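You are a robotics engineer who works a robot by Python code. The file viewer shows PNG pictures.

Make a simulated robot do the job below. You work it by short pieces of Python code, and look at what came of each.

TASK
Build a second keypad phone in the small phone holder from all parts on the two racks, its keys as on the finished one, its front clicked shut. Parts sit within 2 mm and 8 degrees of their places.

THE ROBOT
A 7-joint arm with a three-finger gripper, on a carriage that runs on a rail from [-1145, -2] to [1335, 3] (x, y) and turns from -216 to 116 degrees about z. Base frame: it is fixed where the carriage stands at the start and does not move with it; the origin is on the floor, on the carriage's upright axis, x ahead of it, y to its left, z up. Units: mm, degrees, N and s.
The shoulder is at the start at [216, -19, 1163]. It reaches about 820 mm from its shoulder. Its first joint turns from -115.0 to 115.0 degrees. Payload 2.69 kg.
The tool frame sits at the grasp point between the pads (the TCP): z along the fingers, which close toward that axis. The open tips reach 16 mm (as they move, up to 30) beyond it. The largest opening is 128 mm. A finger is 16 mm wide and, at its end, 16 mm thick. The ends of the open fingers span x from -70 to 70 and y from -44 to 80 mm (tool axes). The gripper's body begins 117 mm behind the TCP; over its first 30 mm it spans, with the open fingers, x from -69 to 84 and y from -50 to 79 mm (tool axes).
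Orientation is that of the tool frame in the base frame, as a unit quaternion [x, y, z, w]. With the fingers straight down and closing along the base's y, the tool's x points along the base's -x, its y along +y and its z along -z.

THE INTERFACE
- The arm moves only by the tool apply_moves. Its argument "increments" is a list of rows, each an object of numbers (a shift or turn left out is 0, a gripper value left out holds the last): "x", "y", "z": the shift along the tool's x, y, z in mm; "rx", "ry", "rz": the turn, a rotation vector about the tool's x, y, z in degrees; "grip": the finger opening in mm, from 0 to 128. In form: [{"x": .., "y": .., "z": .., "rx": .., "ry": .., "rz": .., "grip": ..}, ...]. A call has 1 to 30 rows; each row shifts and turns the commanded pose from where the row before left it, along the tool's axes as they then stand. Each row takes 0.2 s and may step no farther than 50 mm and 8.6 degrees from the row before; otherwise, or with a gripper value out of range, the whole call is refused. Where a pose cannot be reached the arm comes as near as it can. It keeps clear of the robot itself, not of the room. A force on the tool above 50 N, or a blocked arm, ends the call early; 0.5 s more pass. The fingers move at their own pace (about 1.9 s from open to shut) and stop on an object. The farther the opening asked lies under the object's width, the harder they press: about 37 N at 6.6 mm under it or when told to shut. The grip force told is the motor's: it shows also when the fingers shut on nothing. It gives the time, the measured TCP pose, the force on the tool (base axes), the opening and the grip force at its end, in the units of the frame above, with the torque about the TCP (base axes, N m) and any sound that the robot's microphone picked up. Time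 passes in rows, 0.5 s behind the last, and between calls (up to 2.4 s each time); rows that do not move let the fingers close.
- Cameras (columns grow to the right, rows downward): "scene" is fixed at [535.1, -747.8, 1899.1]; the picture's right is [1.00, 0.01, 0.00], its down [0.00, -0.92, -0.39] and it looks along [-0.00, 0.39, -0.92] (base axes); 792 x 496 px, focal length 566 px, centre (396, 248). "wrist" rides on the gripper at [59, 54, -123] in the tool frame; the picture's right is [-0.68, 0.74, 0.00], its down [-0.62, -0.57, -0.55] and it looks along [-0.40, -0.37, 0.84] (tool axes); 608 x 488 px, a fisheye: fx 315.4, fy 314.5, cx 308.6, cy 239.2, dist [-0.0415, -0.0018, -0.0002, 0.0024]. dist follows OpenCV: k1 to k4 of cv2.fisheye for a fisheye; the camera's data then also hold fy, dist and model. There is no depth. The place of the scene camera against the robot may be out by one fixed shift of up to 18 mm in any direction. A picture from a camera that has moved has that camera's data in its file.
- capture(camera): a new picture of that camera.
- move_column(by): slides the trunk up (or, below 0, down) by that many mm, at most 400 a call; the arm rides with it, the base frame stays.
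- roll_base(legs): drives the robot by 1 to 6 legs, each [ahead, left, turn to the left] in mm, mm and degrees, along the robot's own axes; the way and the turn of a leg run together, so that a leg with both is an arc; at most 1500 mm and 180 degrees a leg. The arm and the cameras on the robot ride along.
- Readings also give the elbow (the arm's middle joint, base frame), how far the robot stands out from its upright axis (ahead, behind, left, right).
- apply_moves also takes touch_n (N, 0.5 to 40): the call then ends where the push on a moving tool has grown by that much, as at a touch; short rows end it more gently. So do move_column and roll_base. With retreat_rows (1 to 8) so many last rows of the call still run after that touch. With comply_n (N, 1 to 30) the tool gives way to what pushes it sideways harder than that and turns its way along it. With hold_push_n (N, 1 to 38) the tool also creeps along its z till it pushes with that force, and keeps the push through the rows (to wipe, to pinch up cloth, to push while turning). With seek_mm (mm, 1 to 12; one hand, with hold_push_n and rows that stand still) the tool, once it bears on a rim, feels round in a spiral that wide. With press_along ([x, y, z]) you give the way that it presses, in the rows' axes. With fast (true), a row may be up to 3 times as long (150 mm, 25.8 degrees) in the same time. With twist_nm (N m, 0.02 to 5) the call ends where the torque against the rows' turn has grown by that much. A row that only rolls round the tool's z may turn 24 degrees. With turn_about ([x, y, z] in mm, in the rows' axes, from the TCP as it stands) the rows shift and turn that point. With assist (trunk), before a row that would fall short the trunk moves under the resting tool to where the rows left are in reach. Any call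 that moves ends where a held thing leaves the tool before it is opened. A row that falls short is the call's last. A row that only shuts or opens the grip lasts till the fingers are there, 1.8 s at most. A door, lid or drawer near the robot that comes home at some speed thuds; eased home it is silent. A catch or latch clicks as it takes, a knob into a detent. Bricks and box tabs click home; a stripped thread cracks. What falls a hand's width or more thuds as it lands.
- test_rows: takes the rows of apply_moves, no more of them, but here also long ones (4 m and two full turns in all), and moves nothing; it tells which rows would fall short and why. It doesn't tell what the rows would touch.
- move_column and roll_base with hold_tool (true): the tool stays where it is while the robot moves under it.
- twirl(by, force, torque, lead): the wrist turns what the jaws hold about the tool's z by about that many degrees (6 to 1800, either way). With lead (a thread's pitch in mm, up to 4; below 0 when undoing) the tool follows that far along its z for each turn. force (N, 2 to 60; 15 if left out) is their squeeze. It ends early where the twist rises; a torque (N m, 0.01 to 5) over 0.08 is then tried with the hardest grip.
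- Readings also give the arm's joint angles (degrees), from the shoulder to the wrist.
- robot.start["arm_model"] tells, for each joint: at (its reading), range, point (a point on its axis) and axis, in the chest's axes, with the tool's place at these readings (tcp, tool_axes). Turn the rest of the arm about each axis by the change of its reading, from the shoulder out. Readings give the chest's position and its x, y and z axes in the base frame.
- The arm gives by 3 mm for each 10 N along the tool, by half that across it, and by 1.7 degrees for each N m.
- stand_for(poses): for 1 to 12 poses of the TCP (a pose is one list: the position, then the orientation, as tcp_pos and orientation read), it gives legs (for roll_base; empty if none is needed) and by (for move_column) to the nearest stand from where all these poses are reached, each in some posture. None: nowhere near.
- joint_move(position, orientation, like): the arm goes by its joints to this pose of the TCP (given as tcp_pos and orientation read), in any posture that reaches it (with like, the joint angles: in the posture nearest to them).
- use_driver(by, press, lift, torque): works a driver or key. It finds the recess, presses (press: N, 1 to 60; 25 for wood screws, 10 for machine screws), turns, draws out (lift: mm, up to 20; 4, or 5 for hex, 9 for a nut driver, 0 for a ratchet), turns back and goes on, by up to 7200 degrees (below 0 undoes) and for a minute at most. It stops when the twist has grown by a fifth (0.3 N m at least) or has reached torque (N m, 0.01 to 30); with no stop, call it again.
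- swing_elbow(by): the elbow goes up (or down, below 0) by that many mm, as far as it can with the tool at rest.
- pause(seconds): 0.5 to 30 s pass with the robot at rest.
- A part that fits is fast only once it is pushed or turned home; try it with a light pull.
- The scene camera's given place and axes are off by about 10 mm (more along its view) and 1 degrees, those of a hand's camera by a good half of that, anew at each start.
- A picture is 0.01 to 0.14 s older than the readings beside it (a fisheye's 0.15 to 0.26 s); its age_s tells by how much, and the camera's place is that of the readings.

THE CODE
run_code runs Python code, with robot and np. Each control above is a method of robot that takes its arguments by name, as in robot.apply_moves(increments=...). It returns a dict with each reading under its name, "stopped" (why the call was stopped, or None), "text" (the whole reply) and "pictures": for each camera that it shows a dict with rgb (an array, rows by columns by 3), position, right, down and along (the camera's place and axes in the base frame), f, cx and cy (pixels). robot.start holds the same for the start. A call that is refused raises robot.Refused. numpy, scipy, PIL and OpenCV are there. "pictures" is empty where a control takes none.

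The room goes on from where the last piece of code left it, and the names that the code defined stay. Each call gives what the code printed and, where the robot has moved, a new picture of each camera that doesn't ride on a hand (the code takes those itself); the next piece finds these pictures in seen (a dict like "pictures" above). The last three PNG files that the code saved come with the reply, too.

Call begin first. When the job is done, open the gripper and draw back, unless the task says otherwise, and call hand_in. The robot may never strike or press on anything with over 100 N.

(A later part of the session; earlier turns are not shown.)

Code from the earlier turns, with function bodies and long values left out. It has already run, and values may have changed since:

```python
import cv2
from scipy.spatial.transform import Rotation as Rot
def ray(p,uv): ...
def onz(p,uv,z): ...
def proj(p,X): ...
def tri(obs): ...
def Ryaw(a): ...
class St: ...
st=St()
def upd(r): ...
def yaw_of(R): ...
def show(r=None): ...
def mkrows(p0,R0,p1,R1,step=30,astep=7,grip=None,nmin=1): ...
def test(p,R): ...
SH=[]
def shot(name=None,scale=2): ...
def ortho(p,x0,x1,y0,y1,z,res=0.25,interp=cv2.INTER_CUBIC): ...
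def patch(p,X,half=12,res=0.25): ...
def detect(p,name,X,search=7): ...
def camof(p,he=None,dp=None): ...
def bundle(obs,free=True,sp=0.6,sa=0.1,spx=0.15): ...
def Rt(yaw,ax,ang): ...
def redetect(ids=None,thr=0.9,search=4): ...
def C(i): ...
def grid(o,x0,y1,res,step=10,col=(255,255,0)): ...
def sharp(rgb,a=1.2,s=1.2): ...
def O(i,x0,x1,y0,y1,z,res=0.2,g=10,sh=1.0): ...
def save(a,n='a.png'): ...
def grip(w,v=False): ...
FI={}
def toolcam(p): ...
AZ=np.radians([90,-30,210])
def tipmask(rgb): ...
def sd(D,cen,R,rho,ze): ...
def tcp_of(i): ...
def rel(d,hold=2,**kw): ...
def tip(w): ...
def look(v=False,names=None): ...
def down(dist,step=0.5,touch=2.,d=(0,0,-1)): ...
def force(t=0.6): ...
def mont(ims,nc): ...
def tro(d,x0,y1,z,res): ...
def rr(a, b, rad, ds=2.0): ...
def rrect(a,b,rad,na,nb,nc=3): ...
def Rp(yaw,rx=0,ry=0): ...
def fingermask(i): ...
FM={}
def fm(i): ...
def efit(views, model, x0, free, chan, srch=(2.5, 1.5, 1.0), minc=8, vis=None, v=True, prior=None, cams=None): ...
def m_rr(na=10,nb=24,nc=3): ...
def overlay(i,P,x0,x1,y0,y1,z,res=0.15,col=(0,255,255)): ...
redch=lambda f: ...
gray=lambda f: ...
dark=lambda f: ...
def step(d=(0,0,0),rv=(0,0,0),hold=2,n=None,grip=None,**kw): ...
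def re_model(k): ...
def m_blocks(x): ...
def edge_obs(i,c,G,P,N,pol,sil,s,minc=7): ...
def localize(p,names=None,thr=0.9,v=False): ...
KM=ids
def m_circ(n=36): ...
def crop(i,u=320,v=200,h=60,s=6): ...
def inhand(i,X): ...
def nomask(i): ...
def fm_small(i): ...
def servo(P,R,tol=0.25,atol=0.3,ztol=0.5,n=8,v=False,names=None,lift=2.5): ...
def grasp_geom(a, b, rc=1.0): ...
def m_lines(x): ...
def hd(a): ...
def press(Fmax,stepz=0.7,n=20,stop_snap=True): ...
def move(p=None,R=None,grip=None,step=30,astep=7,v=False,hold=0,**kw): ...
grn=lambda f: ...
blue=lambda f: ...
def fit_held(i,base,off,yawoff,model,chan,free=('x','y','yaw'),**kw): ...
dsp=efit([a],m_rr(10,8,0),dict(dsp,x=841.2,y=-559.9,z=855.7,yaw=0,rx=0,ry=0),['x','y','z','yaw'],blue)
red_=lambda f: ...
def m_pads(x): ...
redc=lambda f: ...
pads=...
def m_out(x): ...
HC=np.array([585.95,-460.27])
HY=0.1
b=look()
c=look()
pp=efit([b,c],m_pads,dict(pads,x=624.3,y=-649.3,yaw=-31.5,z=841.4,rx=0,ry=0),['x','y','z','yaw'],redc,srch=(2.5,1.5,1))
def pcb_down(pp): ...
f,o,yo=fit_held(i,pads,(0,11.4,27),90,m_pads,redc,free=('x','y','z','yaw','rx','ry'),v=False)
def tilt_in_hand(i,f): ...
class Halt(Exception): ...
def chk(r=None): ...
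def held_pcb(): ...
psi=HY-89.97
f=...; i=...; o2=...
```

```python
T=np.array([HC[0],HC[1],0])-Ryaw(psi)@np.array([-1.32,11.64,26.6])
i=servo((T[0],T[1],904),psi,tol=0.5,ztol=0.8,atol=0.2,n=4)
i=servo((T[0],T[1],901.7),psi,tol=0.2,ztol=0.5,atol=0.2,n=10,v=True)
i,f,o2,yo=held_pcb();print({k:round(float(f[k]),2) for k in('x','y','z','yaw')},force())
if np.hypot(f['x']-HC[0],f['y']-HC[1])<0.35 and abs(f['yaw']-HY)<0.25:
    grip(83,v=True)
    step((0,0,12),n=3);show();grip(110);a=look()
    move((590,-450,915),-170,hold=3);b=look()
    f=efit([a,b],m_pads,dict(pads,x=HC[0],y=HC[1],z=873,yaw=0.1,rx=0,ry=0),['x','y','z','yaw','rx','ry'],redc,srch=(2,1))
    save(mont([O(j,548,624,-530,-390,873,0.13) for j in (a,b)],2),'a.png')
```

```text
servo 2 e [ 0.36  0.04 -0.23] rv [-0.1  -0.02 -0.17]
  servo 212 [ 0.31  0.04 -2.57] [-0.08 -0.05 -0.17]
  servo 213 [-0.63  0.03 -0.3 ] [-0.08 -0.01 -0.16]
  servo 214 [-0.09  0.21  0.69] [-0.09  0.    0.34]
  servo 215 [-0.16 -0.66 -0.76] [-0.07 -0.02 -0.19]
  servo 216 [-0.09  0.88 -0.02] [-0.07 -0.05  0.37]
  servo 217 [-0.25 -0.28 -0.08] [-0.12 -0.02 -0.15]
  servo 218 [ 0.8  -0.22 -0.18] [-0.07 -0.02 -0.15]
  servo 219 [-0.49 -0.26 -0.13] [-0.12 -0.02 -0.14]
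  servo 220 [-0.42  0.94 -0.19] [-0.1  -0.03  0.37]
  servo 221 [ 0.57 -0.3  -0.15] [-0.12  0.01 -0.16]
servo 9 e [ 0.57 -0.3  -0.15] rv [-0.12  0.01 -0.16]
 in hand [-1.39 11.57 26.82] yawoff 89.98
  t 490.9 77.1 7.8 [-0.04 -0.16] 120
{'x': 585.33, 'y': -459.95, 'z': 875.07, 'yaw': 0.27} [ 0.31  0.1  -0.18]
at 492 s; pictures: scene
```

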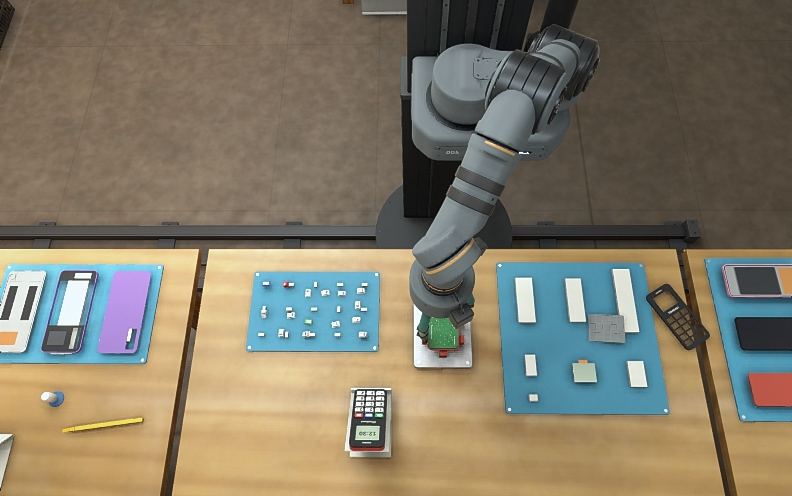

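```python
def fine(P,R,tol=0.25,atol=0.3,ztol=0.5,n=25,g=0.4,v=False,lift=1.5,cb=None):
    if np.isscalar(R): R=Ryaw(R)
    P=np.array(P,float);log=[]
    for k in range(n):
        i=look();e=P-st.vp;rv=Rot.from_matrix(R@st.vR.T).as_rotvec(degrees=True)
        log.append(np.r_[e,rv[2]].round(2).tolist())
        ok=np.hypot(e[0],e[1])<tol and abs(e[2])<ztol and abs(rv[2])<atol
        if ok or k==n-1: break
        if np.hypot(rv[0],rv[1])<0.35: rv[:2]=0
        if abs(rv[2])<atol*0.8: rv[2]=0
        d=e*g+np.sign(e)*np.maximum(np.abs(e)-1,0)*(1-g)
        R1=Rot.from_rotvec(rv*0.6,degrees=True).as_matrix()@st.R
        if lift and k%2==1:
            rows=mkrows(np.zeros(3),st.R,d+[0,0,lift],R1,30,7)+[{}]+mkrows(np.zeros(3),R1,[0,0,-lift],R1,30,7)+[{}]*2
        else: rows=mkrows(np.zeros(3),st.R,d,R1,30,7)+[{}]*2
        upd(robot.apply_moves(increments=rows));chk()
    print('fine',k,ok,log if v else log[-1])
    st.ok=ok
    return i
i=fine((T[0],T[1],901.8),psi,tol=0.22,atol=0.2,v=True)
i,f,o2,yo=held_pcb();print({k:round(float(f[k]),2) for k in('x','y','z','yaw')})
if np.hypot(f['x']-HC[0],f['y']-HC[1])<0.35 and abs(f['yaw']-HY)<0.25:
    grip(83,v=True)
    step((0,0,12),n=3);show();grip(110);a=look()
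    move((590,-450,915),-170,hold=3);b=look()
    f=efit([a,b],m_pads,dict(pads,x=HC[0],y=HC[1],z=873,yaw=0.1,rx=0,ry=0),['x','y','z','yaw','rx','ry'],redc,srch=(2,1))
    save(mont([O(j,548,624,-530,-390,873,0.13) for j in (a,b)],2),'a.png')
```

```text
fine 19 True [[0.56, -0.27, -0.29, -0.15], [0.63, 0.84, -0.25, -0.14], [-0.5, -0.74, -0.64, -0.15], [0.4, -0.79, 0.52, -0.15], [-0.4, 0.43, 0.42, -0.14], [-0.43, -0.69, -0.71, -0.16], [0.59, 0.33, 0.57, -0.15], [-0.44, 0.29, 0.52, -0.14], [0.88, 0.43, -0.25, -0.15], [-0.36, 0.38, 0.16, -0.15], [-0.3, -0.63, 0.19, -0.14], [-0.35, -0.62, 0.22, -0.15], [0.84, -0.55, 0.31, -0.15], [0.21, -0.58, 0.23, -0.15], [-0.33, 0.56, -0.12, -0.14], [-0.1, 0.38, 0.53, -0.15], [-0.03, 0.48, -0.49, -0.15], [-0.11, 0.48, -0.52, -0.14], [0.05, -0.54, 0.38, -0.15], [0.01, 0.01, 0.49, -0.15]]
 in hand [-1.36 11.6  26.69] yawoff 89.94
  t 508.5 77.1 8.6 [ 0.03 -0.1 ] 120
{'x': 585.91, 'y': -460.26, 'z': 874.65, 'yaw': 0.22}
t 509.1 p [ 574.8 -459.5  901.6] yaw -89.8 z [-0.003, -0.0, -1.0] w 82.9 ff 0.1 F [-0.2, -0.3, 0.2] q [-86.5, 114.9, 45.6, 77.1, -18.6, 67.3, -47.2] stop None
   > mean force: [0.25, 0.32, -0.12]
   > joints allow a turn about the tool's z of: [220.0, -120.0]
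t 510.2 p [ 575.2 -459.   912.8] yaw -89.8 z [-0.003, -0.0, -1.0] w 82.9 ff 0.0 F [-0.3, -0.3, 0.3] q [-85.7, 114.2, 44.1, 77.0, -19.2, 69.1, -48.0] stop None
   > mean force: [0.47, -0.01, 0.42]
   > joints allow a turn about the tool's z of: [220.0, -120.0]
{'x': 586.08, 'y': -460.22, 'z': 872.82, 'yaw': 0.17, 'a': 53.86, 'b': 120.1, 'r': 7.7, 'rx': 0.11, 'ry': 0.03, '_n': 240.0, '_mad': 0.08, 'pr': 2.69, 'px': 17.0, 'py': 12.5, 'ox': 0.0, 'oy': 23.95}
at 514 s; pictures: scene, a.png
```

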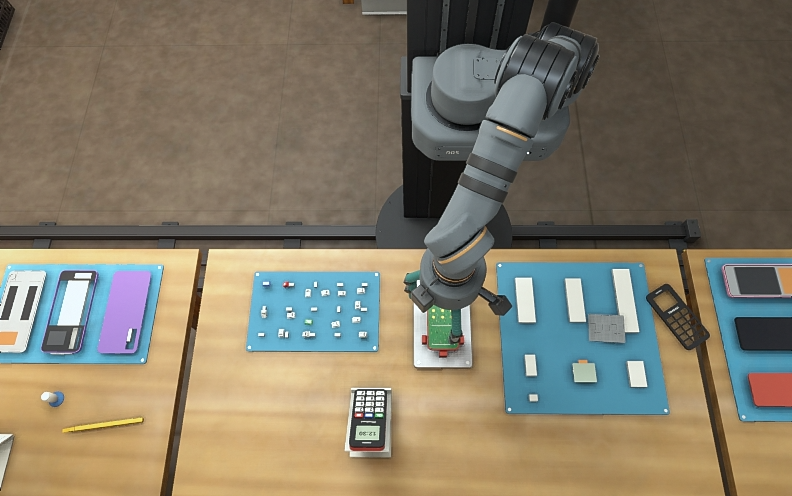

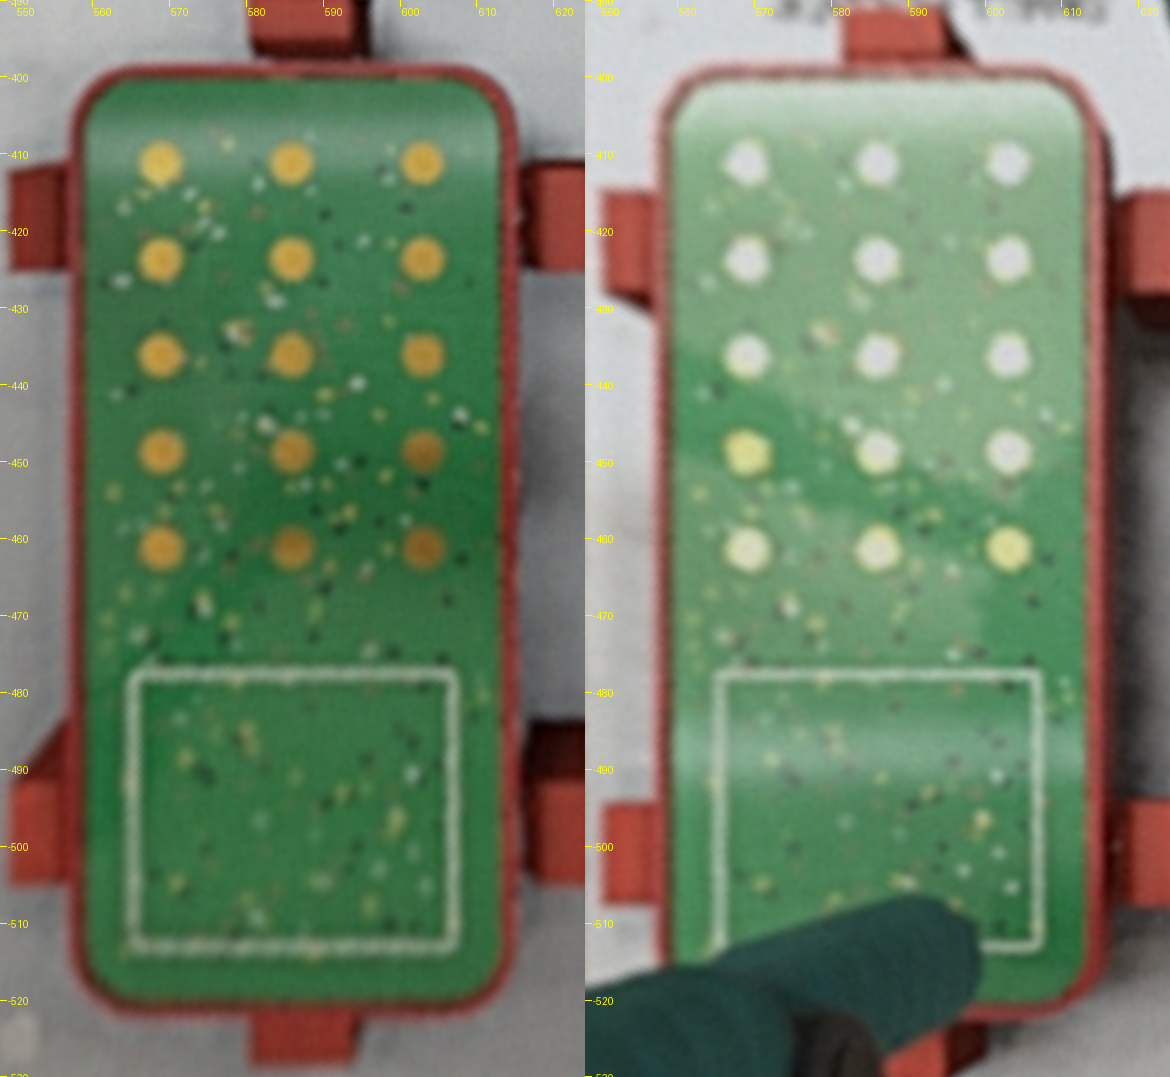

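```python
move((586,-460.3,912),-90,grip=20,hold=2);grip(20)
i=servo((586,-460.3,905.5),-90,tol=1,ztol=1,atol=2)
r=down(8,step=0.4,touch=3);show()
if 'snap' not in r['text']: press(14)
i=look();print(st.vp[2]-tip(st.w))
step((0,0,14),n=3)
def pattern(off,rz,n,hold=2):
    R1=Rot.from_euler('z',rz,degrees=True).as_matrix()@st.R
    return mkrows(np.zeros(3),st.R,off,R1,30,7)+[{}]+mkrows(np.zeros(3),R1,-np.array(off),st.R,30,7,nmin=n)+[{}]*hold
for off,rz,n in [((0,0,6),0,1),((3,3,4),2,1),((3,3,4),2,4)]:
    L=[]
    for k in range(6):
        upd(robot.apply_moves(increments=pattern(np.array(off,float),rz,n)));look();L.append(np.r_[st.vp,yaw_of(st.vR)])
    L=np.array(L);print(off,rz,n,L.mean(0),'sd',L.std(0));print(L-L.mean(0))
```

```text
servo 2 e [ 0.86 -0.17 -0.05] rv [-0.02  0.    0.16]
t 522.9 p [ 584.3 -459.8  901.1] yaw -90.2 z [0.0, 0.0, -1.0] w 20.1 ff 0.0 F [0.8, -0.3, 0.4] q [-84.9, 112.2, 43.9, 80.9, -17.7, 64.6, -45.0] stop stopped in row 16: the force on the tool changed by as much as was asked; the commanded pose now lies on the row's line, as far along as the tool got
   > joints allow a turn about the tool's z of: [210.0, -120.0]
   > heard: snap
   > stopped in row 16: the force on the tool changed by as much as was asked; the commanded pose now lies on the row's line, as far along as the tool got
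872.2835435265094
(0, 0, 6) 0 1 [ 585.72 -460.23  915.37  -90.15] sd [0.57 0.52 0.39 0.01]
[[ 0.19 -0.36 -0.51 -0.02]
 [-0.28 -0.67 -0.28  0.01]
 [ 1.05 -0.47  0.46  0.  ]
 [-0.05  0.62  0.21  0.  ]
 [-0.07  0.49 -0.33  0.02]
 [-0.84  0.39  0.44 -0.01]]
(3, 3, 4) 2 1 [ 585.65 -459.89  915.74  -89.85] sd [0.14 0.4  0.2  0.16]
[[-0.15  0.13 -0.15  0.16]
 [ 0.04  0.77 -0.04 -0.15]
 [ 0.07 -0.29  0.38 -0.26]
 [-0.02  0.1   0.11 -0.05]
 [ 0.25 -0.23 -0.21  0.14]
 [-0.19 -0.47 -0.09  0.15]]
(3, 3, 4) 2 4 [ 585.21 -459.74  914.98  -89.86] sd [0.37 0.28 0.11 0.03]
[[-0.06 -0.01 -0.11 -0.01]
 [ 0.41 -0.31 -0.13 -0.01]
 [-0.05 -0.3  -0.08 -0.05]
 [-0.72  0.06  0.16  0.06]
 [ 0.36  0.54  0.03  0.02]
 [ 0.07  0.02  0.13 -0.01]]
at 548 s; pictures: scene
```

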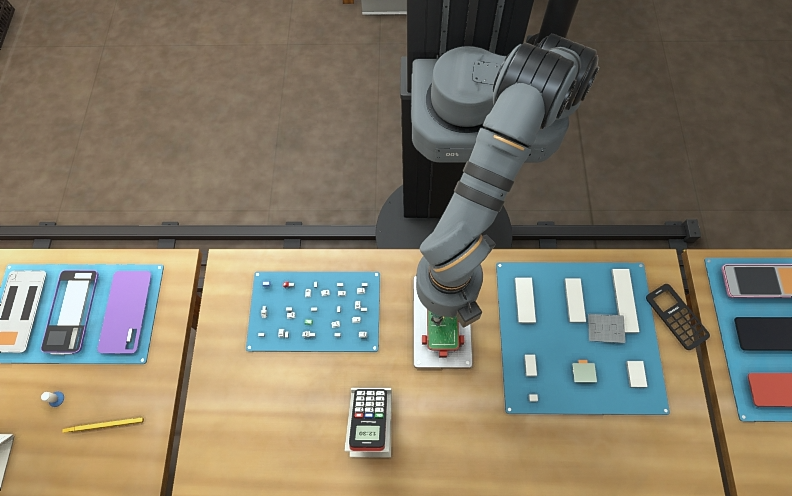

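```python
grip(100);move((700,-520,915),-90)
move((838,-559,900),-89.5,grip=60,hold=3);a=look()
dsp=efit([a],m_rr(10,8,0),dict(dsp,z=855.1),['x','y','yaw'],blue)
psi=dsp['yaw']-90
Pg=np.array([dsp['x'],dsp['y'],855.1])-Ryaw(psi)@np.array([0.3,0.85,26.9])
grip(48)
i=servo(Pg+[0,0,6],psi,tol=0.6,ztol=1,atol=0.5,n=4)
i=fine(Pg,psi,tol=0.6,ztol=0.35,atol=0.6,n=10)
grip(39,v=True);step((0,0,5),n=4);chk();i=look()
f,o,yo=fit_held(i,dsp,(0.3,0.85,26.9),90,m_rr(10,8,0),blue,free=('x','y','z','yaw'))
step((0,0,25),n=4);chk()
DT=np.array([586.0,-495.6,875.2])
psi=HY-yo
T=DT-Ryaw(psi)@o
move(T+[0,0,12],psi,step=15,astep=4,hold=2);chk()
i=servo(T+[0,0,4],psi,tol=0.5,ztol=1,atol=0.4,n=4)
f,o,yo=fit_held(i,dsp,o,90,m_rr(10,8,0),blue,free=('x','y','yaw'))
save(O(i,548,624,-530,-450,f['z'],0.1),'a.png')
```

```text
{'x': 841.21, 'y': -558.65, 'z': 855.1, 'yaw': 0.73, 'a': 40.31, 'b': 34.25, 'r': 1.5, 'rx': 0.0, 'ry': 0.0, '_n': 29.0, '_mad': 0.17}
servo 1 e [-0.08  0.52  0.03] rv [-0.05 -0.17  0.3 ]
fine 5 True [-0.34, 0.09, 0.18, 0.28]
t 559.1 p [ 841.4 -558.7  881.9] yaw -89.5 z [0.001, 0.001, -1.0] w 41.1 ff 9.8 F [0.0, -0.6, -0.3] q [-81.2, 74.4, 54.2, 61.8, -21.1, 75.5, -15.3] stop None
   > mean force: [-0.06, 0.05, 0.01]
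   > joints allow a turn about the tool's z of: [200.0, -160.0]
{'x': 841.83, 'y': -558.47, 'z': 860.2, 'yaw': 0.12, 'a': 40.31, 'b': 34.25, 'r': 1.5, 'rx': 0.03, 'ry': 0.17, '_n': 14.0, '_mad': 0.1}
 in hand [ 0.23  1.17 26.19] yawoff 89.68
servo 3 e [-0.24  0.03  0.57] rv [-0.02  0.07 -0.12]
{'x': 586.06, 'y': -495.66, 'z': 878.63, 'yaw': -0.18, 'a': 40.31, 'b': 34.25, 'r': 1.5, 'rx': 0.02, 'ry': -0.07, '_n': 18.0, '_mad': 0.05}
 in hand [ 0.19  0.96 26.19] yawoff 89.28
at 569 s; pictures: scene, a.png
```

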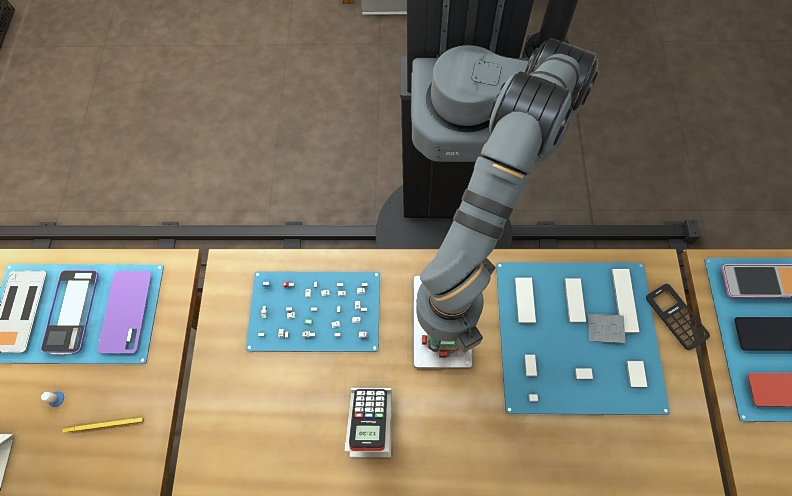

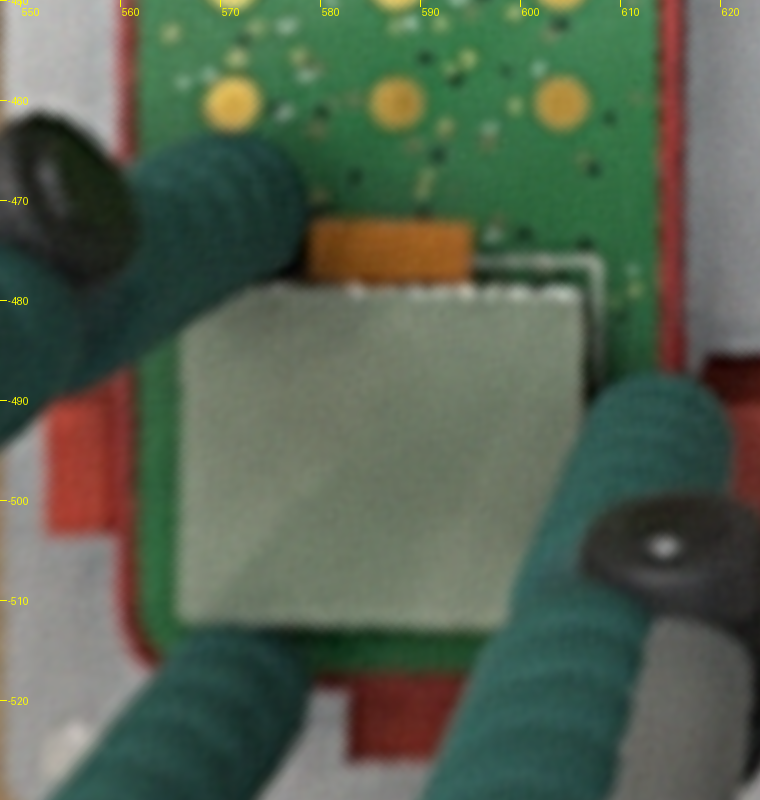

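```python
f,o,yo=fit_held(i,dsp,(0.2,0.9,26.75),90,m_rr(10,8,0),blue,free=('x','y','yaw'))
psi=HY-89.6;T=DT-Ryaw(psi)@o
i=fine(T+[0,0,2],psi,tol=0.3,ztol=0.8,atol=0.35)
r=down(5,step=0.3,touch=3);show();i=look();print(st.vp-T,st.vp[2]-tip(st.w),force())
f,o2,yo=fit_held(i,dsp,o,90,m_rr(10,8,0),blue,free=('x','y','yaw'))
```

```text
{'x': 585.87, 'y': -495.86, 'z': 878.07, 'yaw': -0.27, 'a': 40.31, 'b': 34.25, 'r': 1.5, 'rx': 0.02, 'ry': -0.07, '_n': 18.0, '_mad': 0.08}
 in hand [-0.01  0.77 26.75] yawoff 89.19
fine 7 True [-0.01, -0.02, -0.1, -0.01]
t 577.2 p [ 585.1 -494.4  902.1] yaw -89.5 z [0.0, 0.0, -1.0] w 41.1 ff 9.3 F [-0.3, 0.3, -0.3] q [-77.6, 103.7, 45.9, 74.9, -19.2, 69.6, -46.1] stop stopped in row 7: the force on the tool changed by as much as was asked; the commanded pose now lies on the row's line, as far along as the tool got
   > joints allow a turn about the tool's z of: [220.0, -130.0]
   > stopped in row 7: the force on the tool changed by as much as was asked; the commanded pose now lies on the row's line, as far along as the tool got
[-0.01  1.    0.73] 872.2991492592931 [0.07 0.   0.19]
{'x': 585.89, 'y': -494.73, 'z': 875.93, 'yaw': -0.28, 'a': 40.31, 'b': 34.25, 'r': 1.5, 'rx': -0.02, 'ry': -0.06, '_n': 18.0, '_mad': 0.12}
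 in hand [-0.12  0.64 26.75] yawoff 89.21
at 578 s; pictures: scene
```

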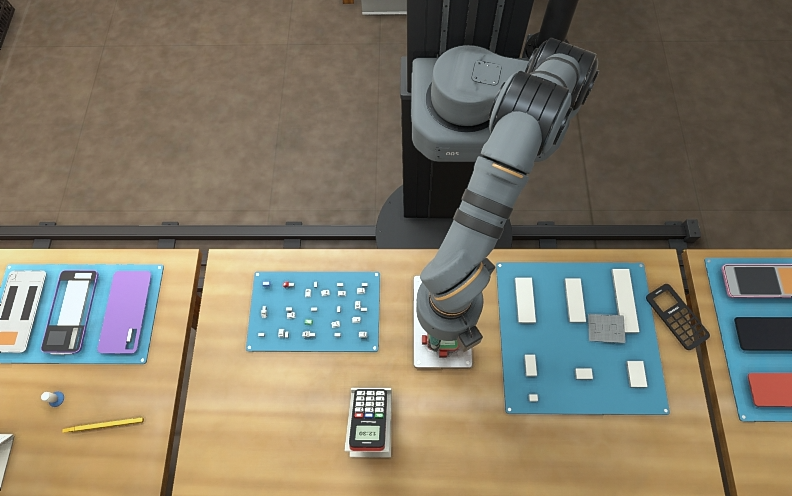

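```python
step((0,-0.8,1),n=1)
i=fine(T+[0.05,0,1.3],psi+0.3,tol=0.3,ztol=0.5,atol=0.35)
grip(47,v=True);step((0,0,10),n=3);grip(90);a=look()
f=efit([a],m_rr(10,8,0),dict(dsp,x=586,y=-495.6,z=875.2,yaw=0,rx=0,ry=0),['x','y','yaw'],blue)
grip(10)
i=servo((586,-495.6,907),psi,tol=1,ztol=1,atol=2)
r=down(8,step=0.4,touch=3);show()
if 'snap' not in r['text']: press(14)
i=look();print(st.vp[2]-tip(st.w))
step((0,0,14),n=3);grip(100);b=look()
f=efit([b],m_rr(10,8,0),dict(dsp,x=586,y=-495.6,z=875.2,yaw=0,rx=0,ry=0),['x','y','yaw'],blue)
f=efit([b],m_pads,dict(pads,x=HC[0],y=HC[1],z=872.8,yaw=0.1,rx=0,ry=0),['x','y','yaw'],redc,srch=(2,1))
save(np.hstack([O(j,548,624,-530,-450,875,0.1) for j in (a,b)]),'a.png')
```

```text
fine 0 True [0.15, 0.11, -0.45, 0.29]
t 579.1 p [ 585.3 -495.5  902.7] yaw -89.5 z [0.0, 0.0, -1.0] w 46.8 ff 0.0 F [0.9, 0.1, 0.8] q [-77.3, 103.4, 45.9, 74.7, -19.3, 69.9, -46.2] stop None
   > mean force: [0.32, 0.14, -0.19]
   > joints allow a turn about the tool's z of: [220.0, -130.0]
{'x': 585.22, 'y': -496.14, 'z': 875.2, 'yaw': -1.03, 'a': 40.31, 'b': 34.25, 'r': 1.5, 'rx': 0.0, 'ry': 0.0, '_n': 36.0, '_mad': 0.1}
servo 1 e [ 0.02 -0.17 -0.51] rv [-0.05  0.09 -0.02]
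t 587.1 p [ 585.9 -495.9  902.7] yaw -89.5 z [0.0, 0.0, -1.0] w 10.6 ff 0.0 F [0.0, 0.1, 0.7] q [-77.2, 103.2, 45.7, 75.2, -19.1, 69.5, -46.1] stop stopped in row 16: the force on the tool changed by as much as was asked; the commanded pose now lies on the row's line, as far along as the tool got
   > joints allow a turn about the tool's z of: [220.0, -130.0]
   > heard: snap
   > stopped in row 16: the force on the tool changed by as much as was asked; the commanded pose now lies on the row's line, as far along as the tool got
874.8532769791642
{'x': 585.64, 'y': -495.63, 'z': 875.2, 'yaw': -0.27, 'a': 40.31, 'b': 34.25, 'r': 1.5, 'rx': 0.0, 'ry': 0.0, '_n': 36.0, '_mad': 0.12}
{'x': 585.92, 'y': -460.23, 'z': 872.8, 'yaw': 0.15, 'a': 53.86, 'b': 120.1, 'r': 7.7, 'rx': 0.0, 'ry': 0.0, '_n': 120.0, '_mad': 0.05, 'pr': 2.69, 'px': 17.0, 'py': 12.5, 'ox': 0.0, 'oy': 23.95}
at 590 s; pictures: scene, a.png
```

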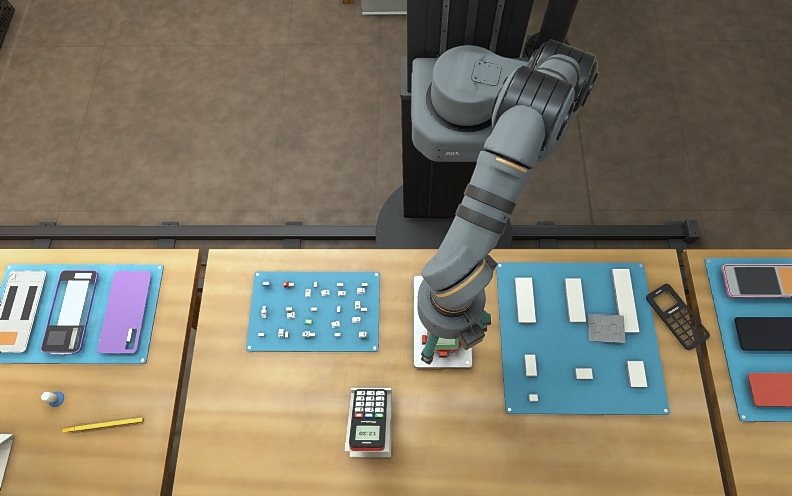

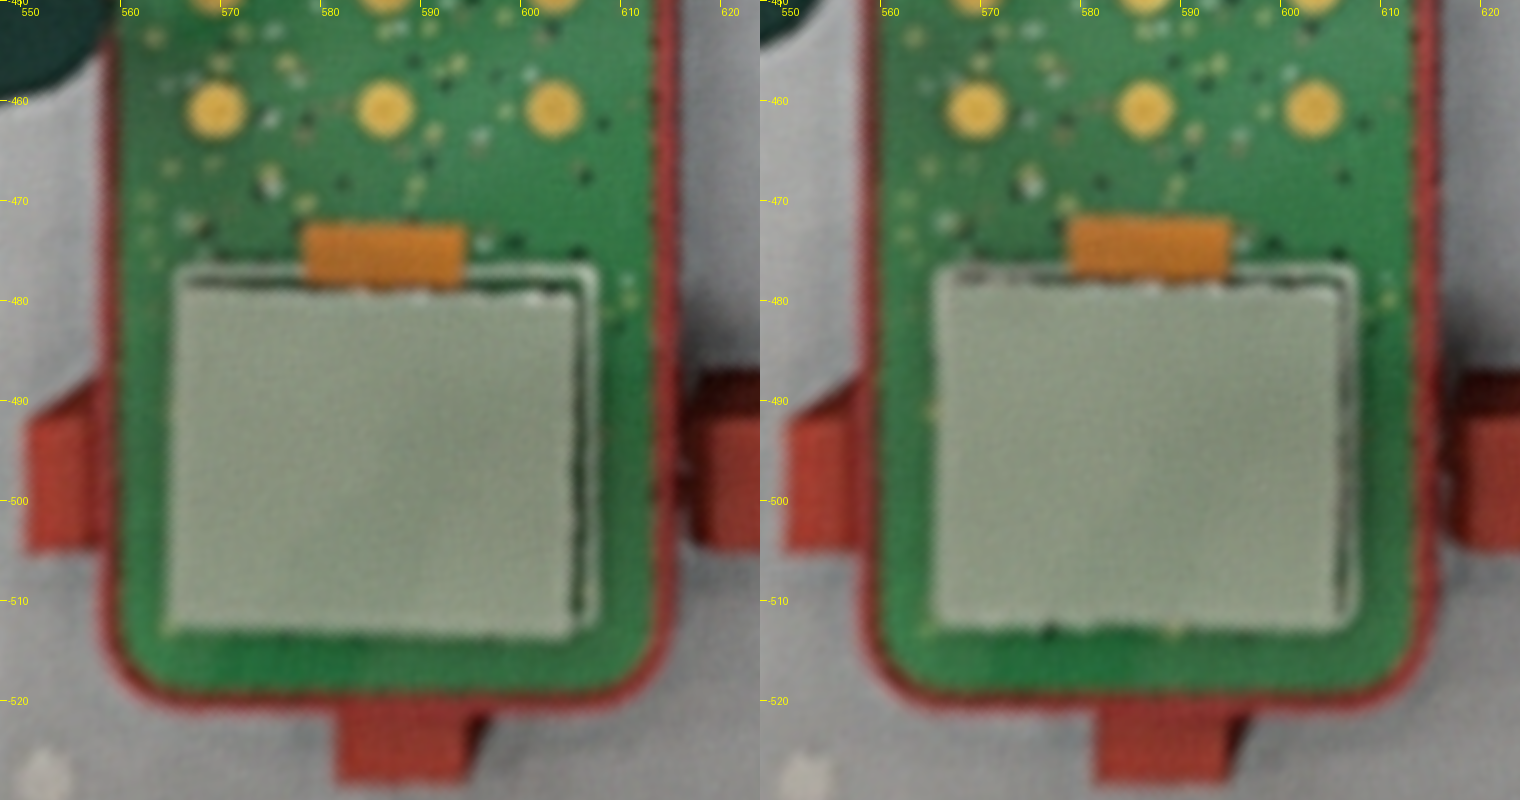

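```python
T={'TL':[(137,63),(130,58),(138,70),(138,78)],'TR':[(765,119),(789,121),(762,100),(768,75)],'BL':[(99,574),(89,572),(101,584),(96,594)],'BR':[(722,657),(743,660),(721,635),(730,621)]}
for k,l in T.items(): print(k,tro(dict(zip(KM,l)),850,-440,850,0.1))
rb=lambda f:f[...,0]
km=efit(KM,m_rr(12,14,0),dict(x=892.7,y=-475.5,z=851,yaw=-94.3,a=52,b=64,r=1.5,rx=7,ry=0),['x','y','z','yaw','a','b','rx','ry'],rb,minc=5,srch=(2,1),vis=lambda d:d<0.1)
Rk=Rp(km['yaw'],km['rx'],km['ry']);print(Rk)
save(mont([overlay(i,m_rr(12,14,0)(km)[0],850,940,-510,-440,850,0.12) for i in KM],2),'a.png')
print(grasp_geom(km['a'],km['b'],0.3),grasp_geom(km['b'],km['a'],0.3))
```

```text
TL (array([ 863.04, -446.29,  847.85]), 0.3)
TR (array([ 926.51, -451.36,  855.42]), 0.6)
BL (array([ 858.89, -498.34,  847.32]), 0.2)
BR (array([ 922.5 , -503.73,  854.81]), 0.3)
{'x': 892.76, 'y': -474.93, 'z': 852.05, 'yaw': -94.82, 'a': 52.58, 'b': 64.41, 'r': 1.5, 'rx': 6.89, 'ry': 1.02, '_n': 138.0, '_mad': 0.06}
[[-0.08  0.99 -0.12]
 [-1.   -0.08 -0.01]
 [-0.02  0.12  0.99]]
(np.float64(71.81999999996819), np.float64(9.619416176988526), np.float64(47.63815953150191)) (np.float64(63.17999999996377), np.float64(-0.6139135773890985), np.float64(90.0))
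at 590 s; pictures: a.png
```

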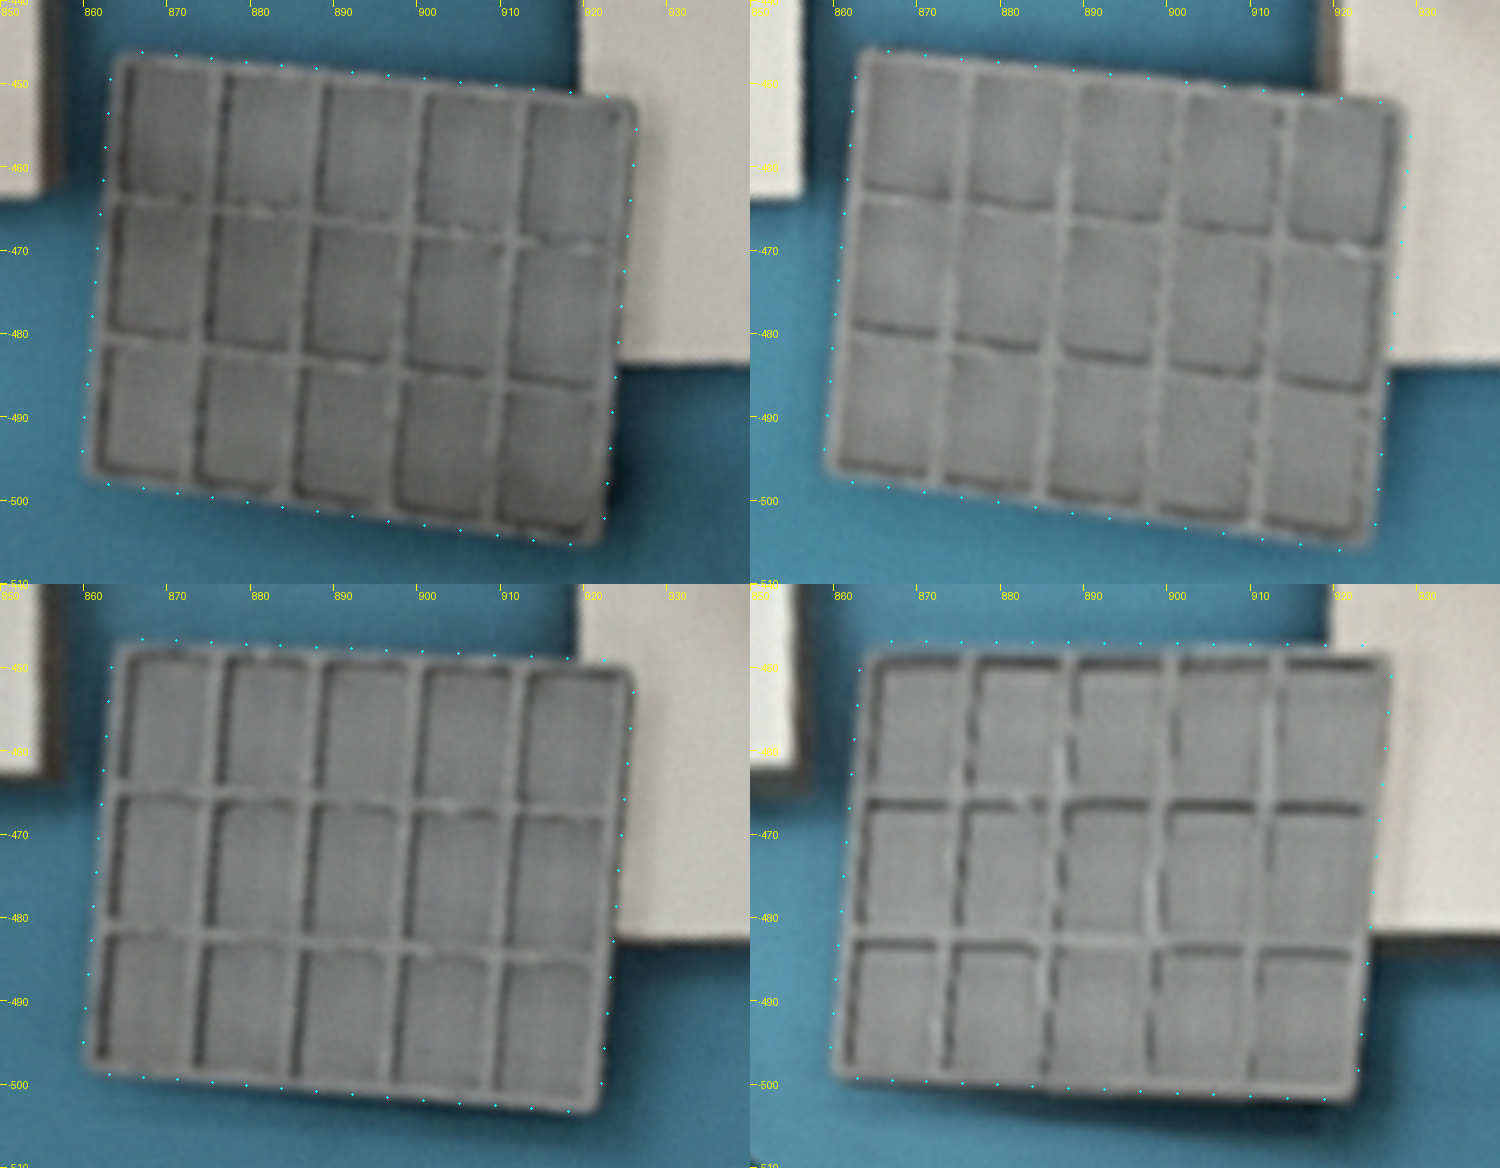

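```python
km.update(a=52.4,b=64.1,z=851.5)
Rg=Rk@Ryaw(0)
cen=np.array([km['x'],km['y'],km['z']])
Pg=cen+0.6*Rg[:,1]+Rk[:,2]*(tip(63)-3.7)
print(Pg,yaw_of(Rg))
move((700,-480,920),-90);move(Pg+Rk[:,2]*25,Rg,grip=71,hold=2);grip(71)
i=servo(Pg+Rk[:,2]*7,Rg,tol=0.5,ztol=0.8,atol=0.5,n=5)
k2=efit([i],m_rr(12,14,0),km,['x','y','yaw'],rb,minc=5,srch=(2,1),vis=lambda d:d<0.1)
r=down(6.8,step=0.4,touch=2.5,d=-Rk[:,2]);show();i=look();print(st.vp-Pg,force())
save(crop(i,h=120,s=4),'a.png')
```

```text
[ 890.2  -475.18  877.42] -94.82208861410493
servo 3 e [ 0.15 -0.2   0.19] rv [-0.15 -0.08  0.1 ]
{'x': 892.3, 'y': -475.16, 'z': 851.5, 'yaw': -94.93, 'a': 52.4, 'b': 64.1, 'r': 1.5, 'rx': 6.89, 'ry': 1.02, '_n': 24.0, '_mad': 0.05}
t 600.1 p [ 890.4 -475.4  877.8] yaw -95.0 z [0.118, 0.01, -0.993] w 71.2 ff 0.0 F [0.4, -0.1, 0.2] q [-96.4, 87.0, 46.7, 79.9, -8.3, 62.3, -7.9] stop None
   > joints allow a turn about the tool's z of: [180.0, -160.0]
[ 0.32 -0.01  0.95] [ 0.03 -0.01 -0.22]
at 601 s; pictures: scene, a.png
```

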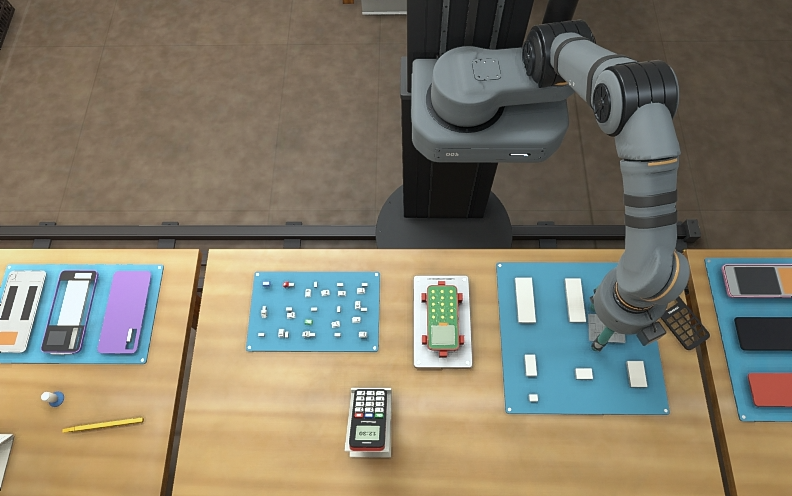

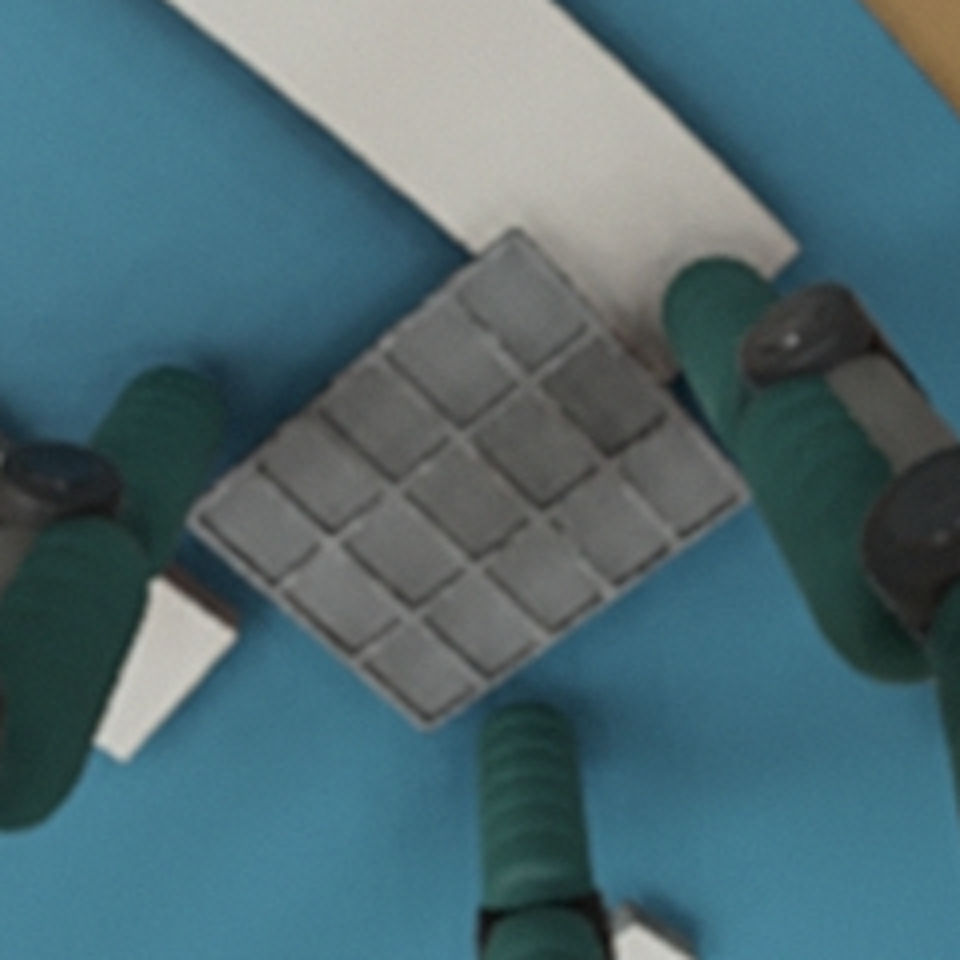

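```python
r=down(1.2,step=0.4,touch=2.5,d=-Rk[:,2]);i=look();print(st.vp-Pg,force())
grip(60.5,v=True);i=look();print(st.vp-Pg,force())
f,o,yo=fit_held(i,km,(0,-0.6,26),0,m_rr(12,14,0),rb,free=('x','y','z','yaw'),minc=5,vis=lambda d:d<0.1)
step((0,0,5),n=4);chk()
for k in range(3):
    i=look();f,o,yo=fit_held(i,km,o,0,m_rr(12,14,0),rb,free=('x','y','z','yaw'),minc=5,vis=lambda d:d<0.1,v=False);force(1.5);print(st.w,st.r['finger_force'])
save(crop(i,h=120,s=4),'a.png')
```

```text
[ 0.22  0.02 -0.72] [0.33 0.17 2.18]
t 602.8 p [ 891.4 -475.1  876.1] yaw -95.0 z [0.121, 0.0, -0.993] w 62.1 ff 6.6 F [2.8, -1.4, 3.7] q [-96.7, 87.2, 46.7, 80.0, -8.0, 61.6, -7.7] stop None
   > mean force: [1.34, -1.16, 2.79]
   > joints allow a turn about the tool's z of: [180.0, -160.0]
[ 1.49 -0.63 -0.19] [ 2.15 -1.56  3.8 ]
Traceback (most recent call last):
  File "code66", line 4, in <module>
    f,o,yo=fit_held(i,km,(0,-0.6,26),0,m_rr(12,14,0),rb,free=('x','y','z','yaw'),minc=5,vis=lambda d:d<0.1)
           ~~~~~~~~^^^^^^^^^^^^^^^^^^^^^^^^^^^^^^^^^^^^^^^^^^^^^^^^^^^^^^^^^^^^^^^^^^^^^^^^^^^^^^^^^^^^^^^^
  File "code50", line 8, in fit_held
    f=efit([i],model,dict(base,x=X[0],y=X[1],z=X[2],yaw=y,rx=rv[0],ry=rv[1]),list(free),chan,**kw)
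  File "code21", line 80, in efit
    s_=least_squares(f,[x[k] for k in free],loss='cauchy',f_scale=0.2);x.update(zip(free,s_.x))
  File "code21", line 79, in f
    return np.concatenate(r)
           ~~~~~~~~~~~~~~^^^
ValueError: need at least one array to concatenate
at 603 s; pictures: scene
```

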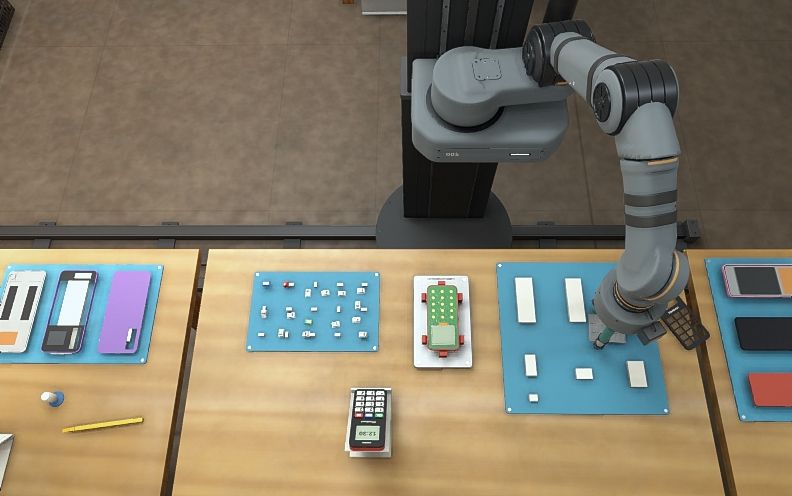

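```python
def fingermask(i):
    c=toolcam(i);w=SH[i]['w'];m=np.zeros((488*4,608*4),np.uint8);r=w/2+8;zt=tip(w);Z=np.array([0,0,1.])
    th=np.radians(np.arange(0,360,15));circ=np.c_[np.cos(th),np.sin(th),0*th]
    def hull(P):
        u=(proj(c,P)+0.5)*4;cv2.fillConvexPoly(m,cv2.convexHull(u.astype(np.int32)),1)
    for a in AZ:
        e=np.array([np.cos(a),np.sin(a),0]);o=np.array([0.3,0.1,0])
        hull(np.vstack([o+e*r+circ*6+Z*(zt),o+e*r+circ*8.1+Z*(zt-2.5),o+e*r+circ*8.3+Z*(zt-33)]))
        hull(np.vstack([o+e*(r+0.5)+circ*9.3+Z*(zt-33),o+e*(r+0.5)+circ*9.5+Z*(zt-66)]))
        hull(np.vstack([o+e*(r+7)+circ*11+Z*(zt-z) for z in (27,40)]+[o+e*(r+9)+circ*11+Z*(zt-72)]))
        A=e*(r+10)+Z*(zt-68);B=e*42+Z*(-110)
        for t in np.linspace(0,1,9)[:-1]:
            hull(np.vstack([A+(B-A)*t+circ*12,A+(B-A)*(t+.125)+circ*12]))
    m=cv2.resize(m*255,(608,488),interpolation=cv2.INTER_AREA)>20
    m=cv2.dilate(m.astype(np.uint8),np.ones((3,3),np.uint8))
    m[450:]=1;m[SH[i]['rgb'].astype(int).sum(2)<12]=1
    return m
FM.clear()
step((0,0,6),n=4);chk();o=(0,-0.6,26.3)
for k in range(3):
    i=look();f,o,yo=fit_held(i,km,o,0,m_rr(12,14,0),rb,free=('x','y','z','yaw'),minc=5,v=False);force(1.5);print(st.w,st.r['finger_force'],f['_n'])
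def showmask(i):
    m=SH[i]['rgb'].copy();e=cv2.morphologyEx(fm(i),cv2.MORPH_GRADIENT,np.ones((2,2),np.uint8));m[e>0]=(255,255,0);return cv2.resize(m[110:330,210:430],None,fx=3,fy=3,interpolation=cv2.INTER_CUBIC)
save(np.hstack([showmask(i),showmask(FI[25]),showmask(FI[12])]),'a.png')
save(overlay(i,m_rr(12,14,0)(f)[0],850,940,-510,-440,f['z'],0.12),'b.png')
```

```text
in hand [ 0.69 -1.41 24.6 ] yawoff -0.02
62.1 6.0 31
 in hand [ 0.73 -1.37 24.55] yawoff -0.03
62.1 6.6 31
 in hand [ 0.64 -1.49 24.72] yawoff 0.19
62.1 6.1 31
at 609 s; pictures: scene, a.png, b.png
```

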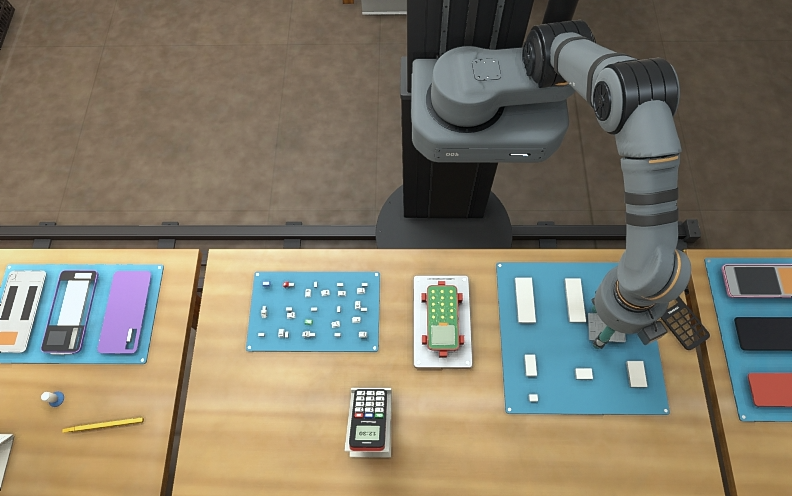

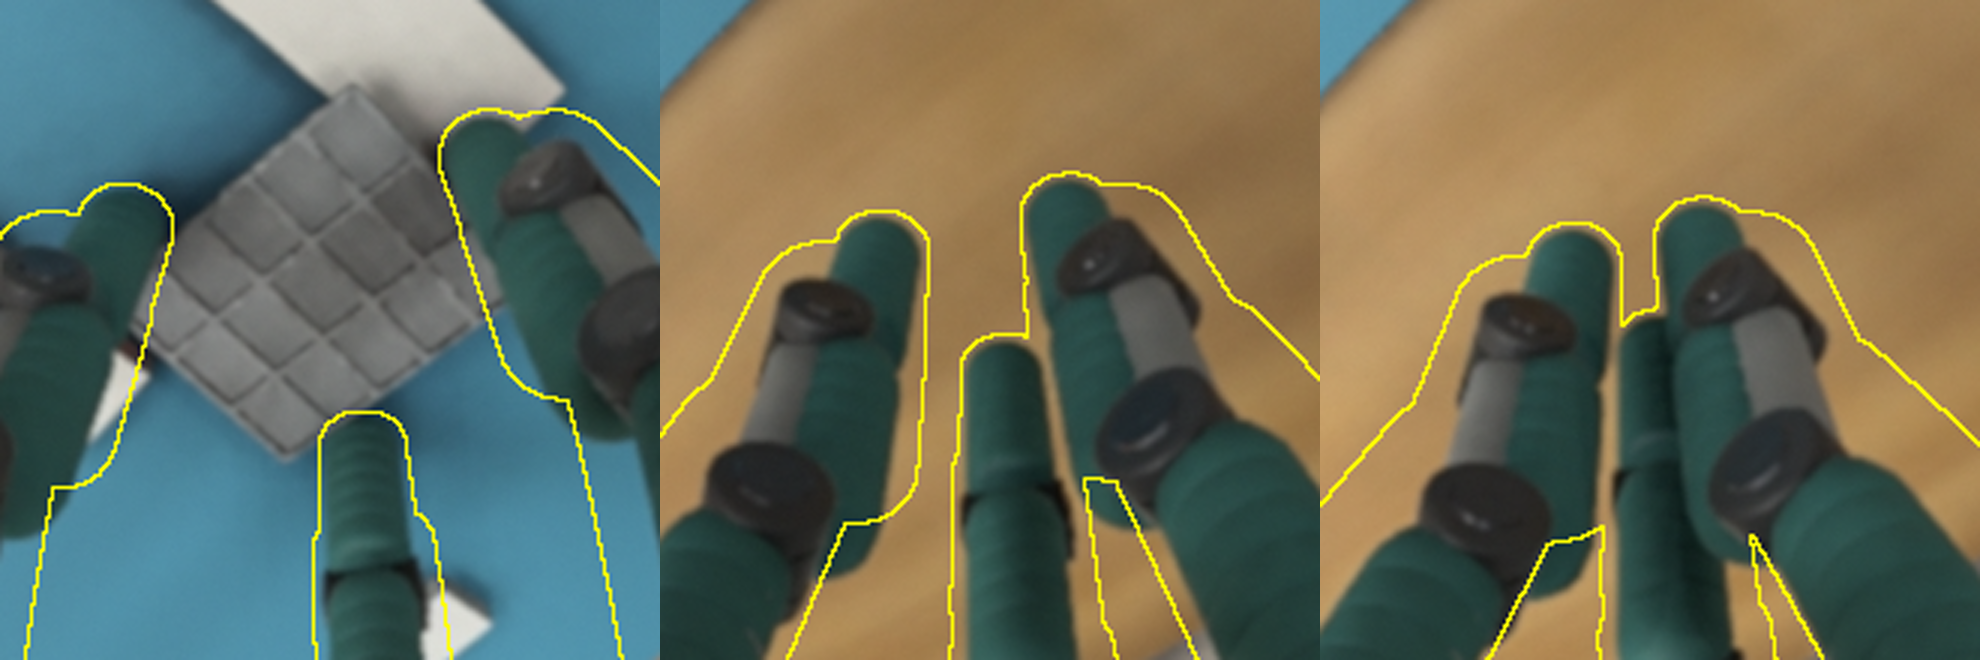

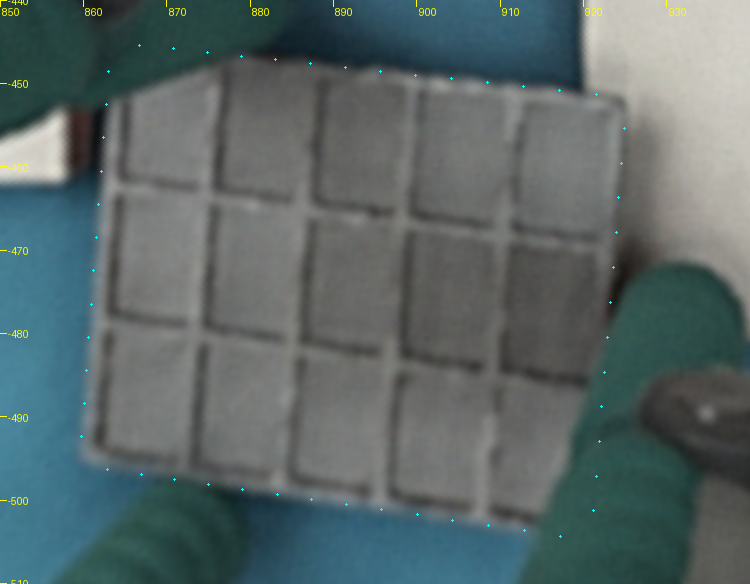

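```python
step((0,0,32),n=6);chk()
MT=np.array([585.93,-436.3,875.8]);o=np.array([0.3,-0.95,25.8])
T=MT-Ryaw(HY)@o
move(T+[0,0,14],HY,step=12,astep=4,hold=2);chk()
i=servo(T+[0,0,5],HY,tol=0.6,ztol=1,atol=0.4,n=4)
f,o,yo=fit_held(i,km,o,0,m_rr(12,14,0),gray,free=('x','y','yaw'),minc=4,srch=(1.5,1))
save(overlay(i,m_rr(12,14,0)(f)[0],548,624,-480,-390,f['z'],0.1),'a.png');print(st.vp,st.q)
```

```text
servo 3 e [-0.6   0.77 -0.42] rv [ 0.17  0.14 -0.15]
{'x': 586.14, 'y': -438.03, 'z': 881.22, 'yaw': -0.36, 'a': 52.4, 'b': 64.1, 'r': 1.5, 'rx': -0.17, 'ry': -0.14, '_n': 24.0, '_mad': 0.09}
 in hand [ 0.76 -1.83 25.8 ] yawoff -0.61
[ 586.83 -436.11  907.02] [ -80.9  110.3   37.2   92.1  -15.5   59.1 -136.1]
at 620 s; pictures: scene, a.png
```

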